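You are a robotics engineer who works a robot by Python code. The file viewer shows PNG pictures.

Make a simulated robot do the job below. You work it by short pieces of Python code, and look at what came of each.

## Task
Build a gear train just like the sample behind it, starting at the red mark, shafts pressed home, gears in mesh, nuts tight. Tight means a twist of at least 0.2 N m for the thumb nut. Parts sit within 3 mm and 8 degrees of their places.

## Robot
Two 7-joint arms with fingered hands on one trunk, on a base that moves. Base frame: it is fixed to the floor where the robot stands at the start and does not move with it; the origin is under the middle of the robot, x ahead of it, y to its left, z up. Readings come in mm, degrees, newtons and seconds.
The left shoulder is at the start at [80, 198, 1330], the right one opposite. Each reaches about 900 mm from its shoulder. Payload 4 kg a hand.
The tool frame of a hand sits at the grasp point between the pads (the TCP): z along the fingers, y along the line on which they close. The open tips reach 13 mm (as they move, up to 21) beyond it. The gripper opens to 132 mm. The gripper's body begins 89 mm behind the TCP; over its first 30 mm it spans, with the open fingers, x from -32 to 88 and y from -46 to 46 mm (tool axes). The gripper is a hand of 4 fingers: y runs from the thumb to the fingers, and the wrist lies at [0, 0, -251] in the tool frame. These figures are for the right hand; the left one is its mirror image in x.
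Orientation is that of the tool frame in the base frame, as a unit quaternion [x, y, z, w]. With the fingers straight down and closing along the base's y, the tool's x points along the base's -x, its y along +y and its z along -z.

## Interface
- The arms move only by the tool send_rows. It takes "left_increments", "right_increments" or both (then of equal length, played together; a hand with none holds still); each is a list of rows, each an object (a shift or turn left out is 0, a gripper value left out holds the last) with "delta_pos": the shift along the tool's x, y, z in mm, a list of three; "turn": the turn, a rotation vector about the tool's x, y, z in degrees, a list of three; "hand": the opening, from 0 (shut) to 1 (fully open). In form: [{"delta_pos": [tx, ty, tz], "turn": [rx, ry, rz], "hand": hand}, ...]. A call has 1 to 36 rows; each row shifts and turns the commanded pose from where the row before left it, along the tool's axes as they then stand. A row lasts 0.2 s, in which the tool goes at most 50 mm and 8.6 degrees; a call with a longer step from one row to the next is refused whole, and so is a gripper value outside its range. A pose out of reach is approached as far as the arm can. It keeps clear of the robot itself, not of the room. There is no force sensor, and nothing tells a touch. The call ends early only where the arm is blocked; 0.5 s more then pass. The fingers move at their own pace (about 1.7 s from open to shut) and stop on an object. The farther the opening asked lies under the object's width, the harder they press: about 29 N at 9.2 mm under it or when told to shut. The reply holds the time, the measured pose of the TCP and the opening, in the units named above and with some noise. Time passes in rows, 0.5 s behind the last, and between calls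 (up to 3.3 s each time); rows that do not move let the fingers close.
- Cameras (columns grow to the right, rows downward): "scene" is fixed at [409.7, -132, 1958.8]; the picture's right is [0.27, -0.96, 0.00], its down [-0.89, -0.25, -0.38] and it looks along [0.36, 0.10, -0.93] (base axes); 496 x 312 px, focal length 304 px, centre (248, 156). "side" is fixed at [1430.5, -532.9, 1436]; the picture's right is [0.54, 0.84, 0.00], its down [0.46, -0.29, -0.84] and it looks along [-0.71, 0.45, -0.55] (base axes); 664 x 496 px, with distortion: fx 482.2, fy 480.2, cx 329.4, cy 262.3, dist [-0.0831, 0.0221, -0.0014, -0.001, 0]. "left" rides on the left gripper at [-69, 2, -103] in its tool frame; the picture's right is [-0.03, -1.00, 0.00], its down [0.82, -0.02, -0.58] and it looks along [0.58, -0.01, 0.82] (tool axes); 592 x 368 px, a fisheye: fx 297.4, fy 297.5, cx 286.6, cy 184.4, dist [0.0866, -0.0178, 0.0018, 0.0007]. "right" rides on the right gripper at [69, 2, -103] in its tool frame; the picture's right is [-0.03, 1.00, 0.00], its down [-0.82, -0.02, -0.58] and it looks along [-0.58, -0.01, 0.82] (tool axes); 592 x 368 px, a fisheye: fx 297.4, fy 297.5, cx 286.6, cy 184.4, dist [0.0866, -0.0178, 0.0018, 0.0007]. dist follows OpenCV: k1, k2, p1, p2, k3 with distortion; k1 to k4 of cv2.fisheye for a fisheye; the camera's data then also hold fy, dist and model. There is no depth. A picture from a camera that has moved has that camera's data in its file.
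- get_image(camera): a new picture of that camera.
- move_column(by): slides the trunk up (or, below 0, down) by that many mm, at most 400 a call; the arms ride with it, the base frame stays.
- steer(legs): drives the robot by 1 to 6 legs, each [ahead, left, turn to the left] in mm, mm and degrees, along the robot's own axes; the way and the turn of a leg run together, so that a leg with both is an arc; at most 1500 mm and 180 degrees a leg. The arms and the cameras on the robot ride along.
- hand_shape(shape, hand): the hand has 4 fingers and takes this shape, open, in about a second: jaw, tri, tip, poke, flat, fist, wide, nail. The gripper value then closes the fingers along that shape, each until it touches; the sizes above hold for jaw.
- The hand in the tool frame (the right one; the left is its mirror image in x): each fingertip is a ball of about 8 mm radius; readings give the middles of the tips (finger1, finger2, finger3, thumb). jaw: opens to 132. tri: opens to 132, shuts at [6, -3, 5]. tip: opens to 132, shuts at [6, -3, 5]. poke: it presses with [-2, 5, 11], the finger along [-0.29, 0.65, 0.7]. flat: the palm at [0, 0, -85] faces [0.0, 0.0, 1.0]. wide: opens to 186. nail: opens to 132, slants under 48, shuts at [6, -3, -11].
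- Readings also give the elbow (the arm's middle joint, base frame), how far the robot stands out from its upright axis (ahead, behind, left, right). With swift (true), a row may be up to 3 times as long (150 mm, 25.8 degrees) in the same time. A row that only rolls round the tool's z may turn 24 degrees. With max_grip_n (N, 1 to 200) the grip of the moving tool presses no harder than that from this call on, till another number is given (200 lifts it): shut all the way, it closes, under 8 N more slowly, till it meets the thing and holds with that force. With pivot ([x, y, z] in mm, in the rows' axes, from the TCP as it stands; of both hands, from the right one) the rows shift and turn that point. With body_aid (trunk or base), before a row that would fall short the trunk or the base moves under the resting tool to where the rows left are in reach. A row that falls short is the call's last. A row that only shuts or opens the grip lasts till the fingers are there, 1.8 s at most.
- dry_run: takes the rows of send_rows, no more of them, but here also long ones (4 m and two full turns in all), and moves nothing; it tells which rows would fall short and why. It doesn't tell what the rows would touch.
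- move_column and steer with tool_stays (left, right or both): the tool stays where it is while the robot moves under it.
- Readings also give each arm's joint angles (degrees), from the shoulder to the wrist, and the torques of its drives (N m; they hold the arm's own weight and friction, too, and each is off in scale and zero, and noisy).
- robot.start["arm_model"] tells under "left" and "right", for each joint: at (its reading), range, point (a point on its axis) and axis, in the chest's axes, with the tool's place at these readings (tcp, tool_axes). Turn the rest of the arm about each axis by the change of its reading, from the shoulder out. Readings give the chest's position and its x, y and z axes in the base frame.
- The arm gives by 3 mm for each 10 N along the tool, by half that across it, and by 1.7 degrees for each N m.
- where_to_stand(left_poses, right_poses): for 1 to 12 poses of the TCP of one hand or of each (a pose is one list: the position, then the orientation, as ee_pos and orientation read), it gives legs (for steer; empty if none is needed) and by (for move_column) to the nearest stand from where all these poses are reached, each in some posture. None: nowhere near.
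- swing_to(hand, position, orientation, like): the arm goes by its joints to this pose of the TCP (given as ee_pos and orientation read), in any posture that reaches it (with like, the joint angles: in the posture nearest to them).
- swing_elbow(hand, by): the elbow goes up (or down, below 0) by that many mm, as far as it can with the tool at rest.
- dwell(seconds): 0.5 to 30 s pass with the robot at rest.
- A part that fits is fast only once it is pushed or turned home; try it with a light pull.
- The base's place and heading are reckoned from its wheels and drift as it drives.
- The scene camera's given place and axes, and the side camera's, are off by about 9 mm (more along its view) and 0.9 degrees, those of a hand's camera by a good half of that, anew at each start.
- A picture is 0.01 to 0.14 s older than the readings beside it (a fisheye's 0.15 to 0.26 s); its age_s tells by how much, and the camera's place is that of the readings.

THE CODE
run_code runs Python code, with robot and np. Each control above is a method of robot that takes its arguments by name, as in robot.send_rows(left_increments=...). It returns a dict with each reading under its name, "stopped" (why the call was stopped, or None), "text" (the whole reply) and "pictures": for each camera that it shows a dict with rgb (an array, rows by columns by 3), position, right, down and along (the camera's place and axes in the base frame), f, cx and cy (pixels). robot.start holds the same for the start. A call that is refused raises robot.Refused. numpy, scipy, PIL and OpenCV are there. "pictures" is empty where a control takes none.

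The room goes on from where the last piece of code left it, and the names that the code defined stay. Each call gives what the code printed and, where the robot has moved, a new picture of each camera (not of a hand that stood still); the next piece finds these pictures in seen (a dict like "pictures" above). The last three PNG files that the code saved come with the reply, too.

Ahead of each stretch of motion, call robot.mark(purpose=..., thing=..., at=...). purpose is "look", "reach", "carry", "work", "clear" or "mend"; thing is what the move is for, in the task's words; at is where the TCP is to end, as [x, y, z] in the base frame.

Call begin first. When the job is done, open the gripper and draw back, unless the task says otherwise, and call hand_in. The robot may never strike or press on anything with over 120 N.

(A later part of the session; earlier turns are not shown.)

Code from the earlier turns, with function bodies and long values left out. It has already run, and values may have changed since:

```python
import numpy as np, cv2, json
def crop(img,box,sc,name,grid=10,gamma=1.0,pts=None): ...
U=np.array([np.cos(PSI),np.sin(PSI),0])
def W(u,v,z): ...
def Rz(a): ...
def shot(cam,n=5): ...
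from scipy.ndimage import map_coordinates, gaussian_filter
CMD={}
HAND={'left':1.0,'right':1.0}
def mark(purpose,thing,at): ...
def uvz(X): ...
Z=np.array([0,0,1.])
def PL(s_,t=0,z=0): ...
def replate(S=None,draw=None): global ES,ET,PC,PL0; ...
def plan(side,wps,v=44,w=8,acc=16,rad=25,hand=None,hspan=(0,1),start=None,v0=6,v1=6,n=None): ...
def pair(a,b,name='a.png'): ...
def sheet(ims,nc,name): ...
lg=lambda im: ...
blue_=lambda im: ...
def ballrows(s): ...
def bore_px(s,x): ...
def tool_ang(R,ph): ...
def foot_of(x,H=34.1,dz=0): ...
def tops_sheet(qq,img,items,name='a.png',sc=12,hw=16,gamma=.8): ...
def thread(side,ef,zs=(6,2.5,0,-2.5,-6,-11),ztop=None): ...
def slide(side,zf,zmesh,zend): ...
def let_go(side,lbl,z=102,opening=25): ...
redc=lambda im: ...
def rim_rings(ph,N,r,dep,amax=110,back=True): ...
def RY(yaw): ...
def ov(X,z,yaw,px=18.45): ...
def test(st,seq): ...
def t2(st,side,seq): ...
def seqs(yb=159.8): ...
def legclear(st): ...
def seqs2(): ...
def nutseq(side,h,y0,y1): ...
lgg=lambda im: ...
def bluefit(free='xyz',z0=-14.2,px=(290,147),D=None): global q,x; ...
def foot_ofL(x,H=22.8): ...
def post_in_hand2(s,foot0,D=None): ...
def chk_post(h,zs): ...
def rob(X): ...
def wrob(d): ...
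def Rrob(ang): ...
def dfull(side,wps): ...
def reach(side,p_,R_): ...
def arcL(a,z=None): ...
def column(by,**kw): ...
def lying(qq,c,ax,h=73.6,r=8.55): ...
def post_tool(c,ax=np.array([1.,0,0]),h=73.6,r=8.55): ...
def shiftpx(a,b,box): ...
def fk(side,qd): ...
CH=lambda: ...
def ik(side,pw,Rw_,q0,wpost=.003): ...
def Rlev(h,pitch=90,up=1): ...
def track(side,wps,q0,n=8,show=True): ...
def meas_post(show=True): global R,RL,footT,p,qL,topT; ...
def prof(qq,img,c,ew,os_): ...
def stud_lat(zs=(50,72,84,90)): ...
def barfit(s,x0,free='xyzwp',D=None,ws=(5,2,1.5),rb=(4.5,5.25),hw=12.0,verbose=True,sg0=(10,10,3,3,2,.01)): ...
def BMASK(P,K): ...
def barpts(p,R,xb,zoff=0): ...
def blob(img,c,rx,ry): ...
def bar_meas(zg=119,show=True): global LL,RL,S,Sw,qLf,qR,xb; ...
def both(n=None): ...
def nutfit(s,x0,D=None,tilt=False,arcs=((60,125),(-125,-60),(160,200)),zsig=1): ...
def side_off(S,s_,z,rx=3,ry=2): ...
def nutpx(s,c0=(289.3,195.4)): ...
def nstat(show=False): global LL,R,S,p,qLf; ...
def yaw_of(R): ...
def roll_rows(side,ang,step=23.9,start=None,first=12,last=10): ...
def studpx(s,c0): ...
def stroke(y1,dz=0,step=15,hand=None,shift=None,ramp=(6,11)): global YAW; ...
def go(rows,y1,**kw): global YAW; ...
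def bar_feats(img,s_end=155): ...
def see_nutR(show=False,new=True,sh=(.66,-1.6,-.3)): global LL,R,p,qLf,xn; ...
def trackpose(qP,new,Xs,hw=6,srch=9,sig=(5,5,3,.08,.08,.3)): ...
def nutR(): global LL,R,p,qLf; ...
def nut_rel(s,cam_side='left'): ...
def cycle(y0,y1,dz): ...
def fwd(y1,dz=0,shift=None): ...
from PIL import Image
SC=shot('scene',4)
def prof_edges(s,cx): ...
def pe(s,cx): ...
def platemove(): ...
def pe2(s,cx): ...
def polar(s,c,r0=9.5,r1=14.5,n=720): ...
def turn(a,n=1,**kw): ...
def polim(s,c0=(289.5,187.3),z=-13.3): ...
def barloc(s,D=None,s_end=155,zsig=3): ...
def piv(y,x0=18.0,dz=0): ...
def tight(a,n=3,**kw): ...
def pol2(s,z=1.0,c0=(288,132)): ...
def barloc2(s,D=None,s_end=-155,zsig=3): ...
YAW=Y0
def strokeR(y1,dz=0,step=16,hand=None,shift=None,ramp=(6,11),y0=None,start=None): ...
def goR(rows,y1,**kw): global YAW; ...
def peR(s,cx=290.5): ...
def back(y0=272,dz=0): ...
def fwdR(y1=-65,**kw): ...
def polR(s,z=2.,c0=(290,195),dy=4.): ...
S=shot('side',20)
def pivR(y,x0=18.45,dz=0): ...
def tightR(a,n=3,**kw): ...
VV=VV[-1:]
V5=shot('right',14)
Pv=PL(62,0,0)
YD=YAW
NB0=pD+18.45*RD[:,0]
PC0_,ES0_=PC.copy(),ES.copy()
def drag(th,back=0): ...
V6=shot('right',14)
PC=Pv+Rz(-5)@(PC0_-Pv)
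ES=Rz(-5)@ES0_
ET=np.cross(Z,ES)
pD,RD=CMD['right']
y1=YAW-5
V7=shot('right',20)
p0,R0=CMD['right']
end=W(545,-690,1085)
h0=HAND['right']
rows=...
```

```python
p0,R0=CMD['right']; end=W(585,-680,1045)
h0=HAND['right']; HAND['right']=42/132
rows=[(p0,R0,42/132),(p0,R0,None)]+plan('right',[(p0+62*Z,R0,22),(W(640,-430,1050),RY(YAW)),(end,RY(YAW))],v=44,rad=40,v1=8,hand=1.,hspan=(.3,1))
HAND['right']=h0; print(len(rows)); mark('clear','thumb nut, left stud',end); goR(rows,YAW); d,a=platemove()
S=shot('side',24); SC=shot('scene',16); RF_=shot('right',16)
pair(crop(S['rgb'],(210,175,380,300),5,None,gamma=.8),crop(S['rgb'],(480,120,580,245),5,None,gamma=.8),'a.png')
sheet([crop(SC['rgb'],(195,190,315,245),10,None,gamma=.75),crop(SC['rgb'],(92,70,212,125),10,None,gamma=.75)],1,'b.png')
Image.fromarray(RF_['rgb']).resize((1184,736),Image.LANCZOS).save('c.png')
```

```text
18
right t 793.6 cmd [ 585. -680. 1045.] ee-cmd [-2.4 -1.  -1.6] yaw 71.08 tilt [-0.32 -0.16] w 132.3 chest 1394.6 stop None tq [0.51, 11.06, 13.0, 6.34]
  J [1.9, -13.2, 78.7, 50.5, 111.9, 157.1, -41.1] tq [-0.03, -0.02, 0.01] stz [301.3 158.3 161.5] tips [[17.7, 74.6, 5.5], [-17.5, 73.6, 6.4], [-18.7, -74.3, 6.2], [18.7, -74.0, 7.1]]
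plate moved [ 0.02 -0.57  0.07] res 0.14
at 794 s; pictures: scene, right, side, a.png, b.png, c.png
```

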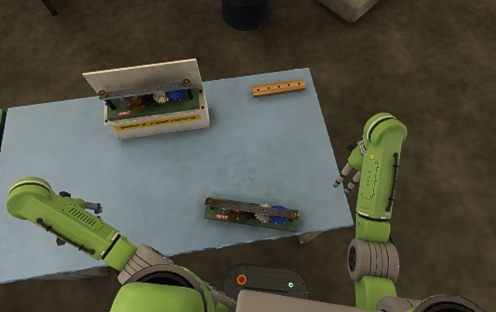

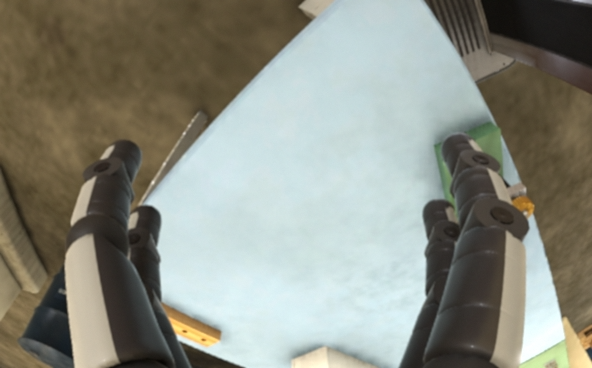

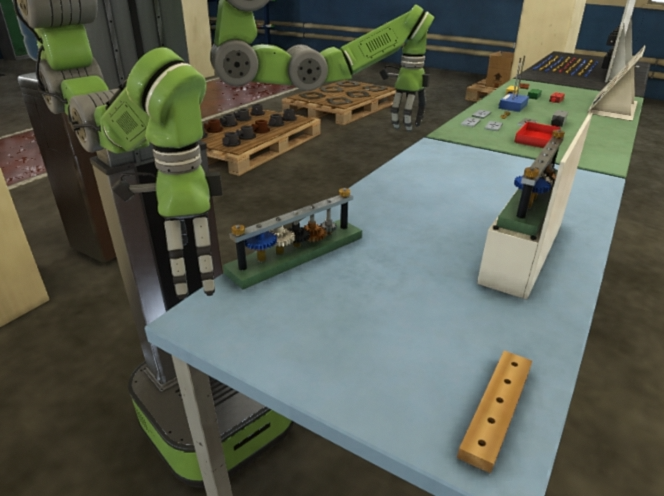

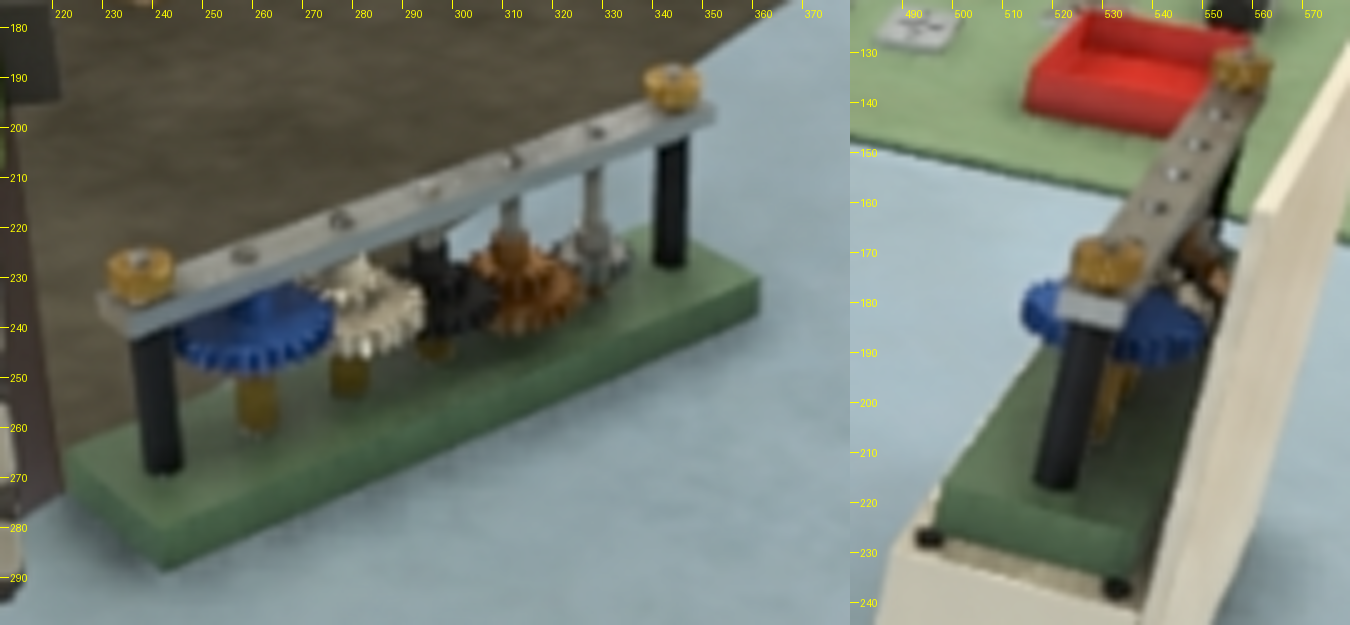

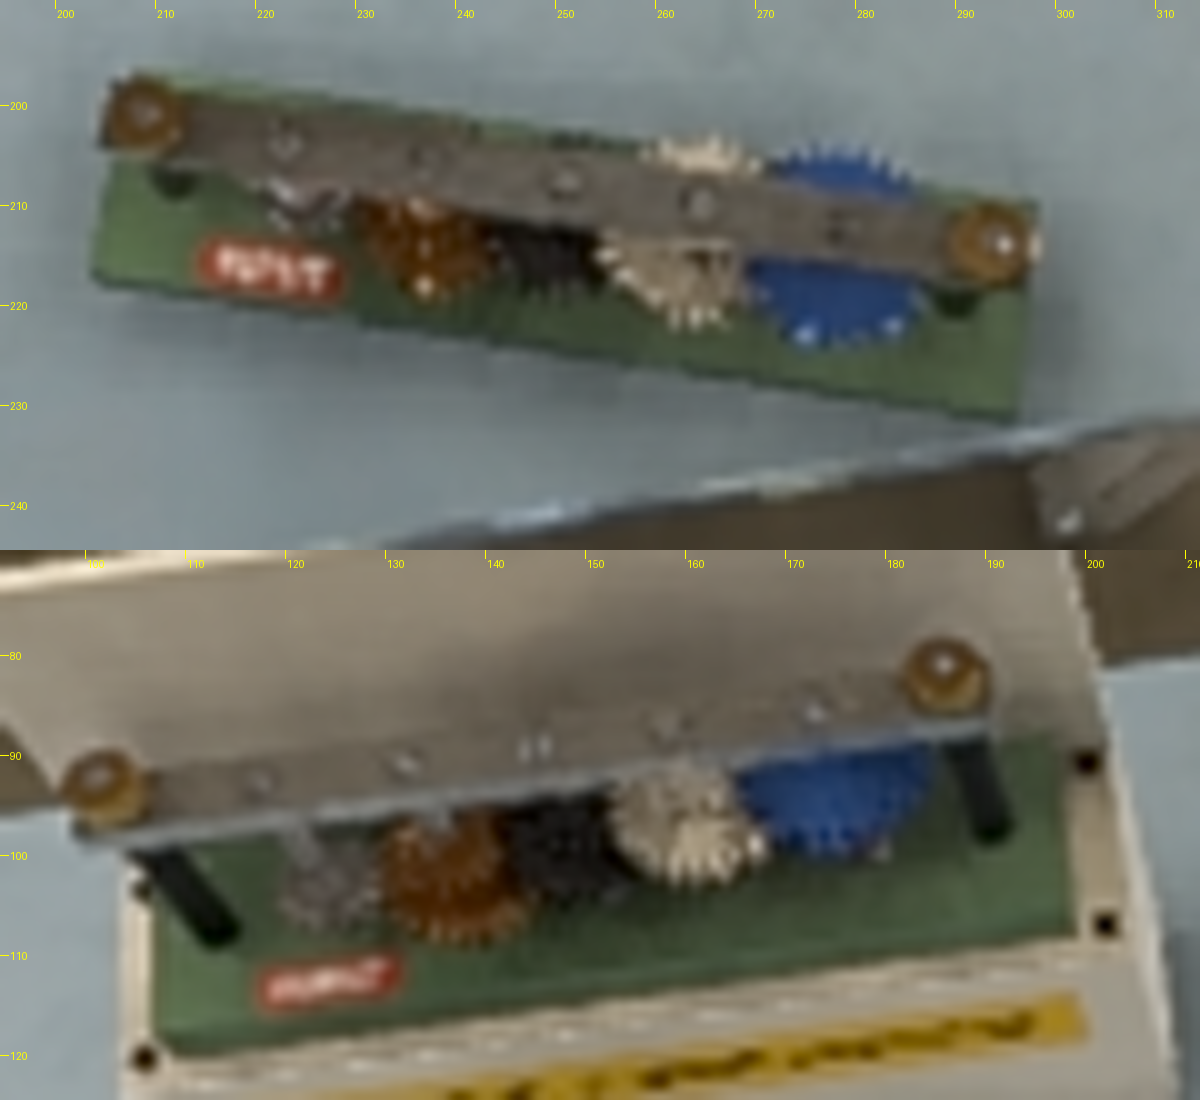

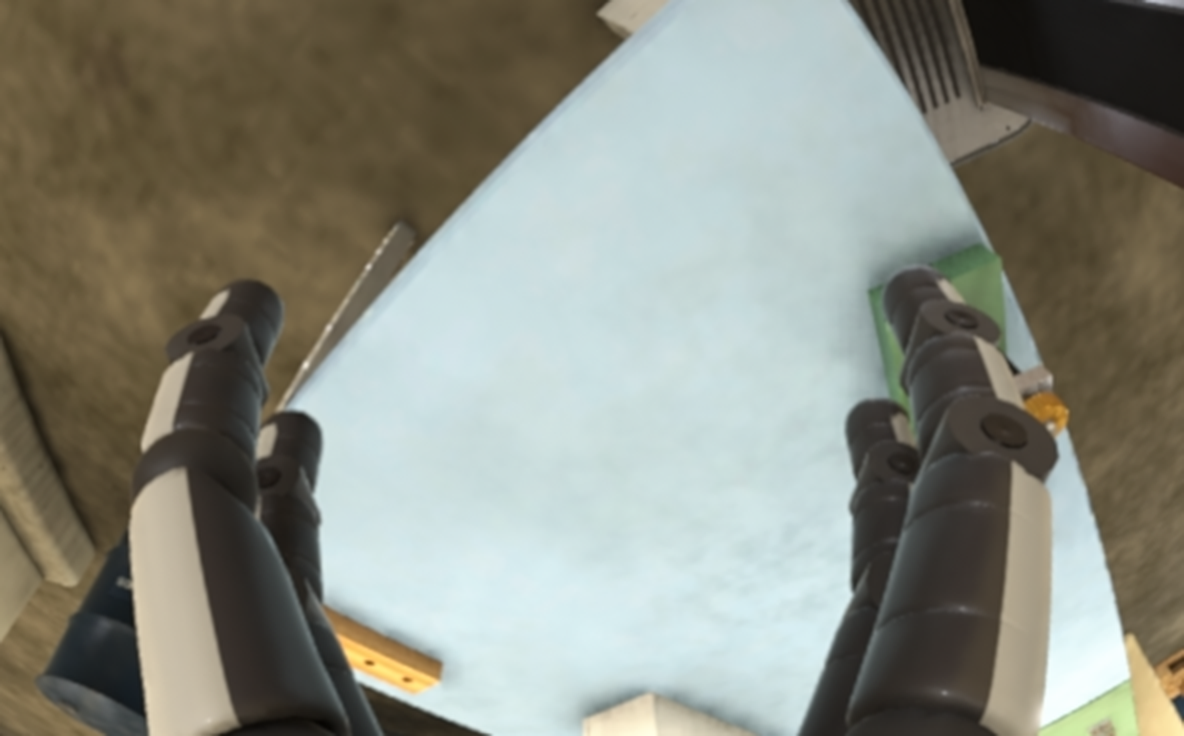

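```python
S0=robot.start['pictures']['side']['rgb'].astype(np.float32); S1=S['f32']
k=S0[300:480,300:460].mean((0,1))/S1[300:480,300:460].mean((0,1)); df=np.abs(gaussian_filter(S0-S1*k,(1,1,0))).max(2)
im=np.concatenate([np.concatenate([S0,S1],1),np.concatenate([np.repeat(np.clip(df*5,0,255)[:,:,None],3,2),S1*0],1)],0)
Image.fromarray(np.clip(im,0,255).astype(np.uint8)).save('a.png')
P0,E0=PL0[0],PL0[1]; T0_=np.cross(Z,E0)
print('centre shift',np.linalg.norm((PC-P0)[:2]).round(1),'turn',np.degrees(np.arcsin(np.cross(E0,ES)[2])).round(1),'corner shifts',[float(np.linalg.norm((PL(a,b,0)-(P0+a*E0+b*T0_))[:2]).round(1)) for a in(-165,165) for b in(-37.5,37.5)],'near corner u',uvz(PL(165,-37.5,0))[0])
crop(S['rgb'],(225,180,365,275),10,'b.png',gamma=.65)
```

```text
centre shift 23.1 turn 2.1 corner shifts [29.4, 28.7, 18.1, 16.9] near corner u 439.6
at 794 s; pictures: a.png, b.png
```

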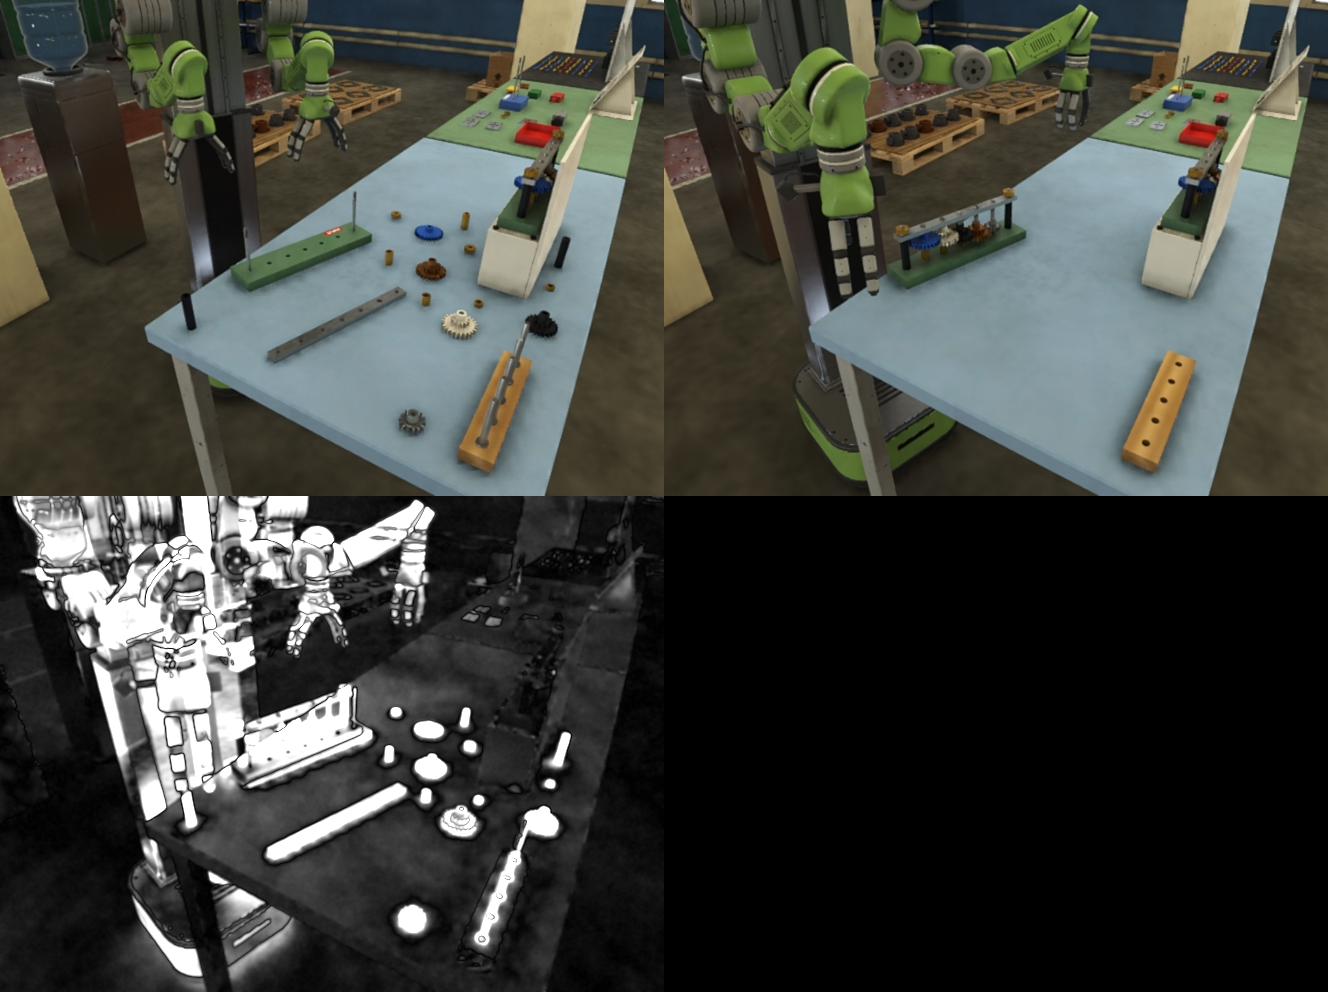

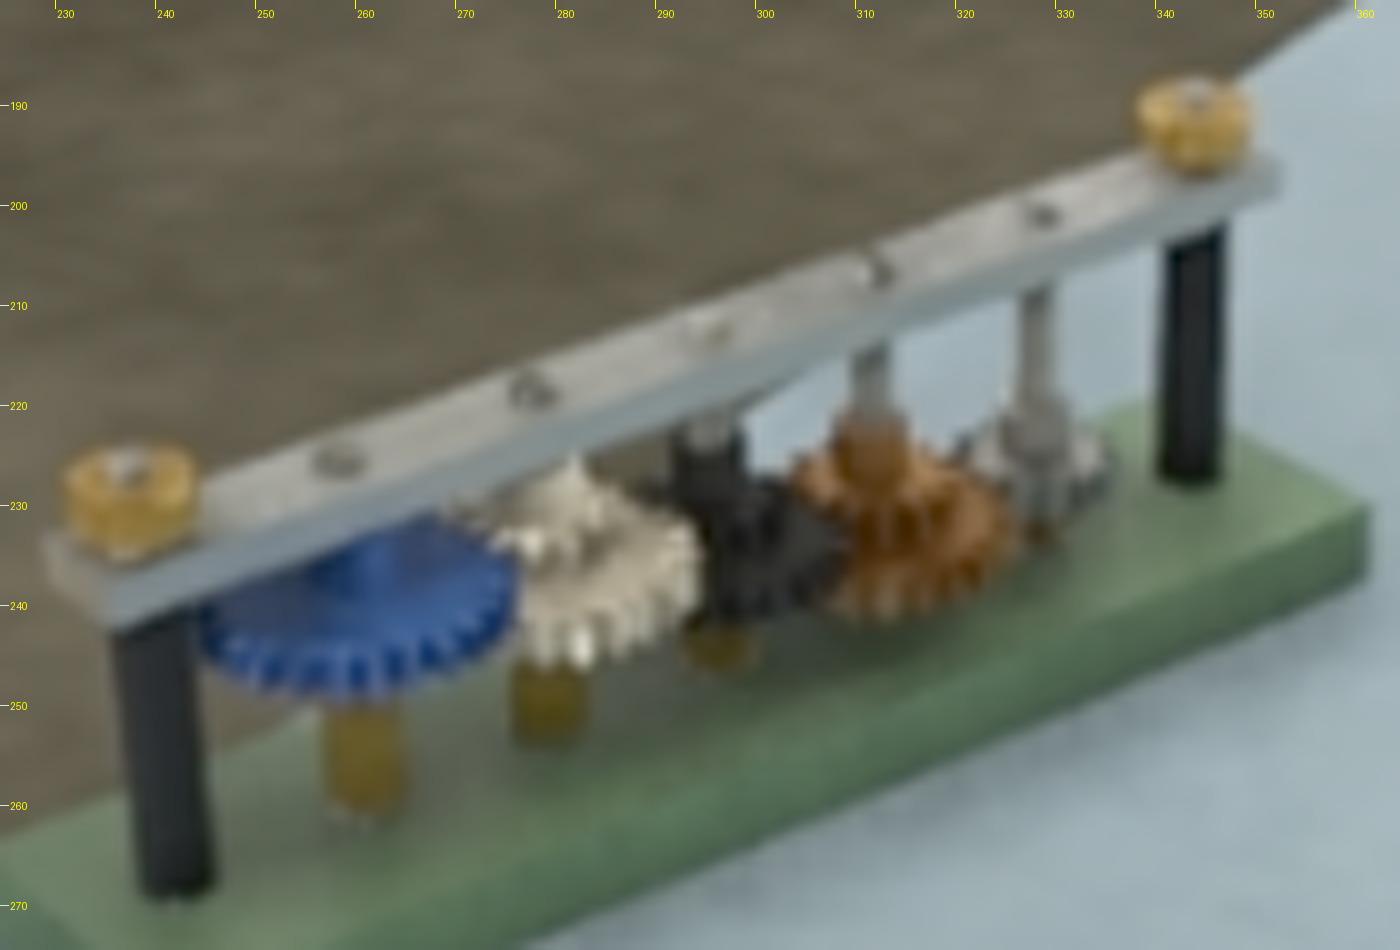

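Request:
hand_in()

```text
Handed in.
```

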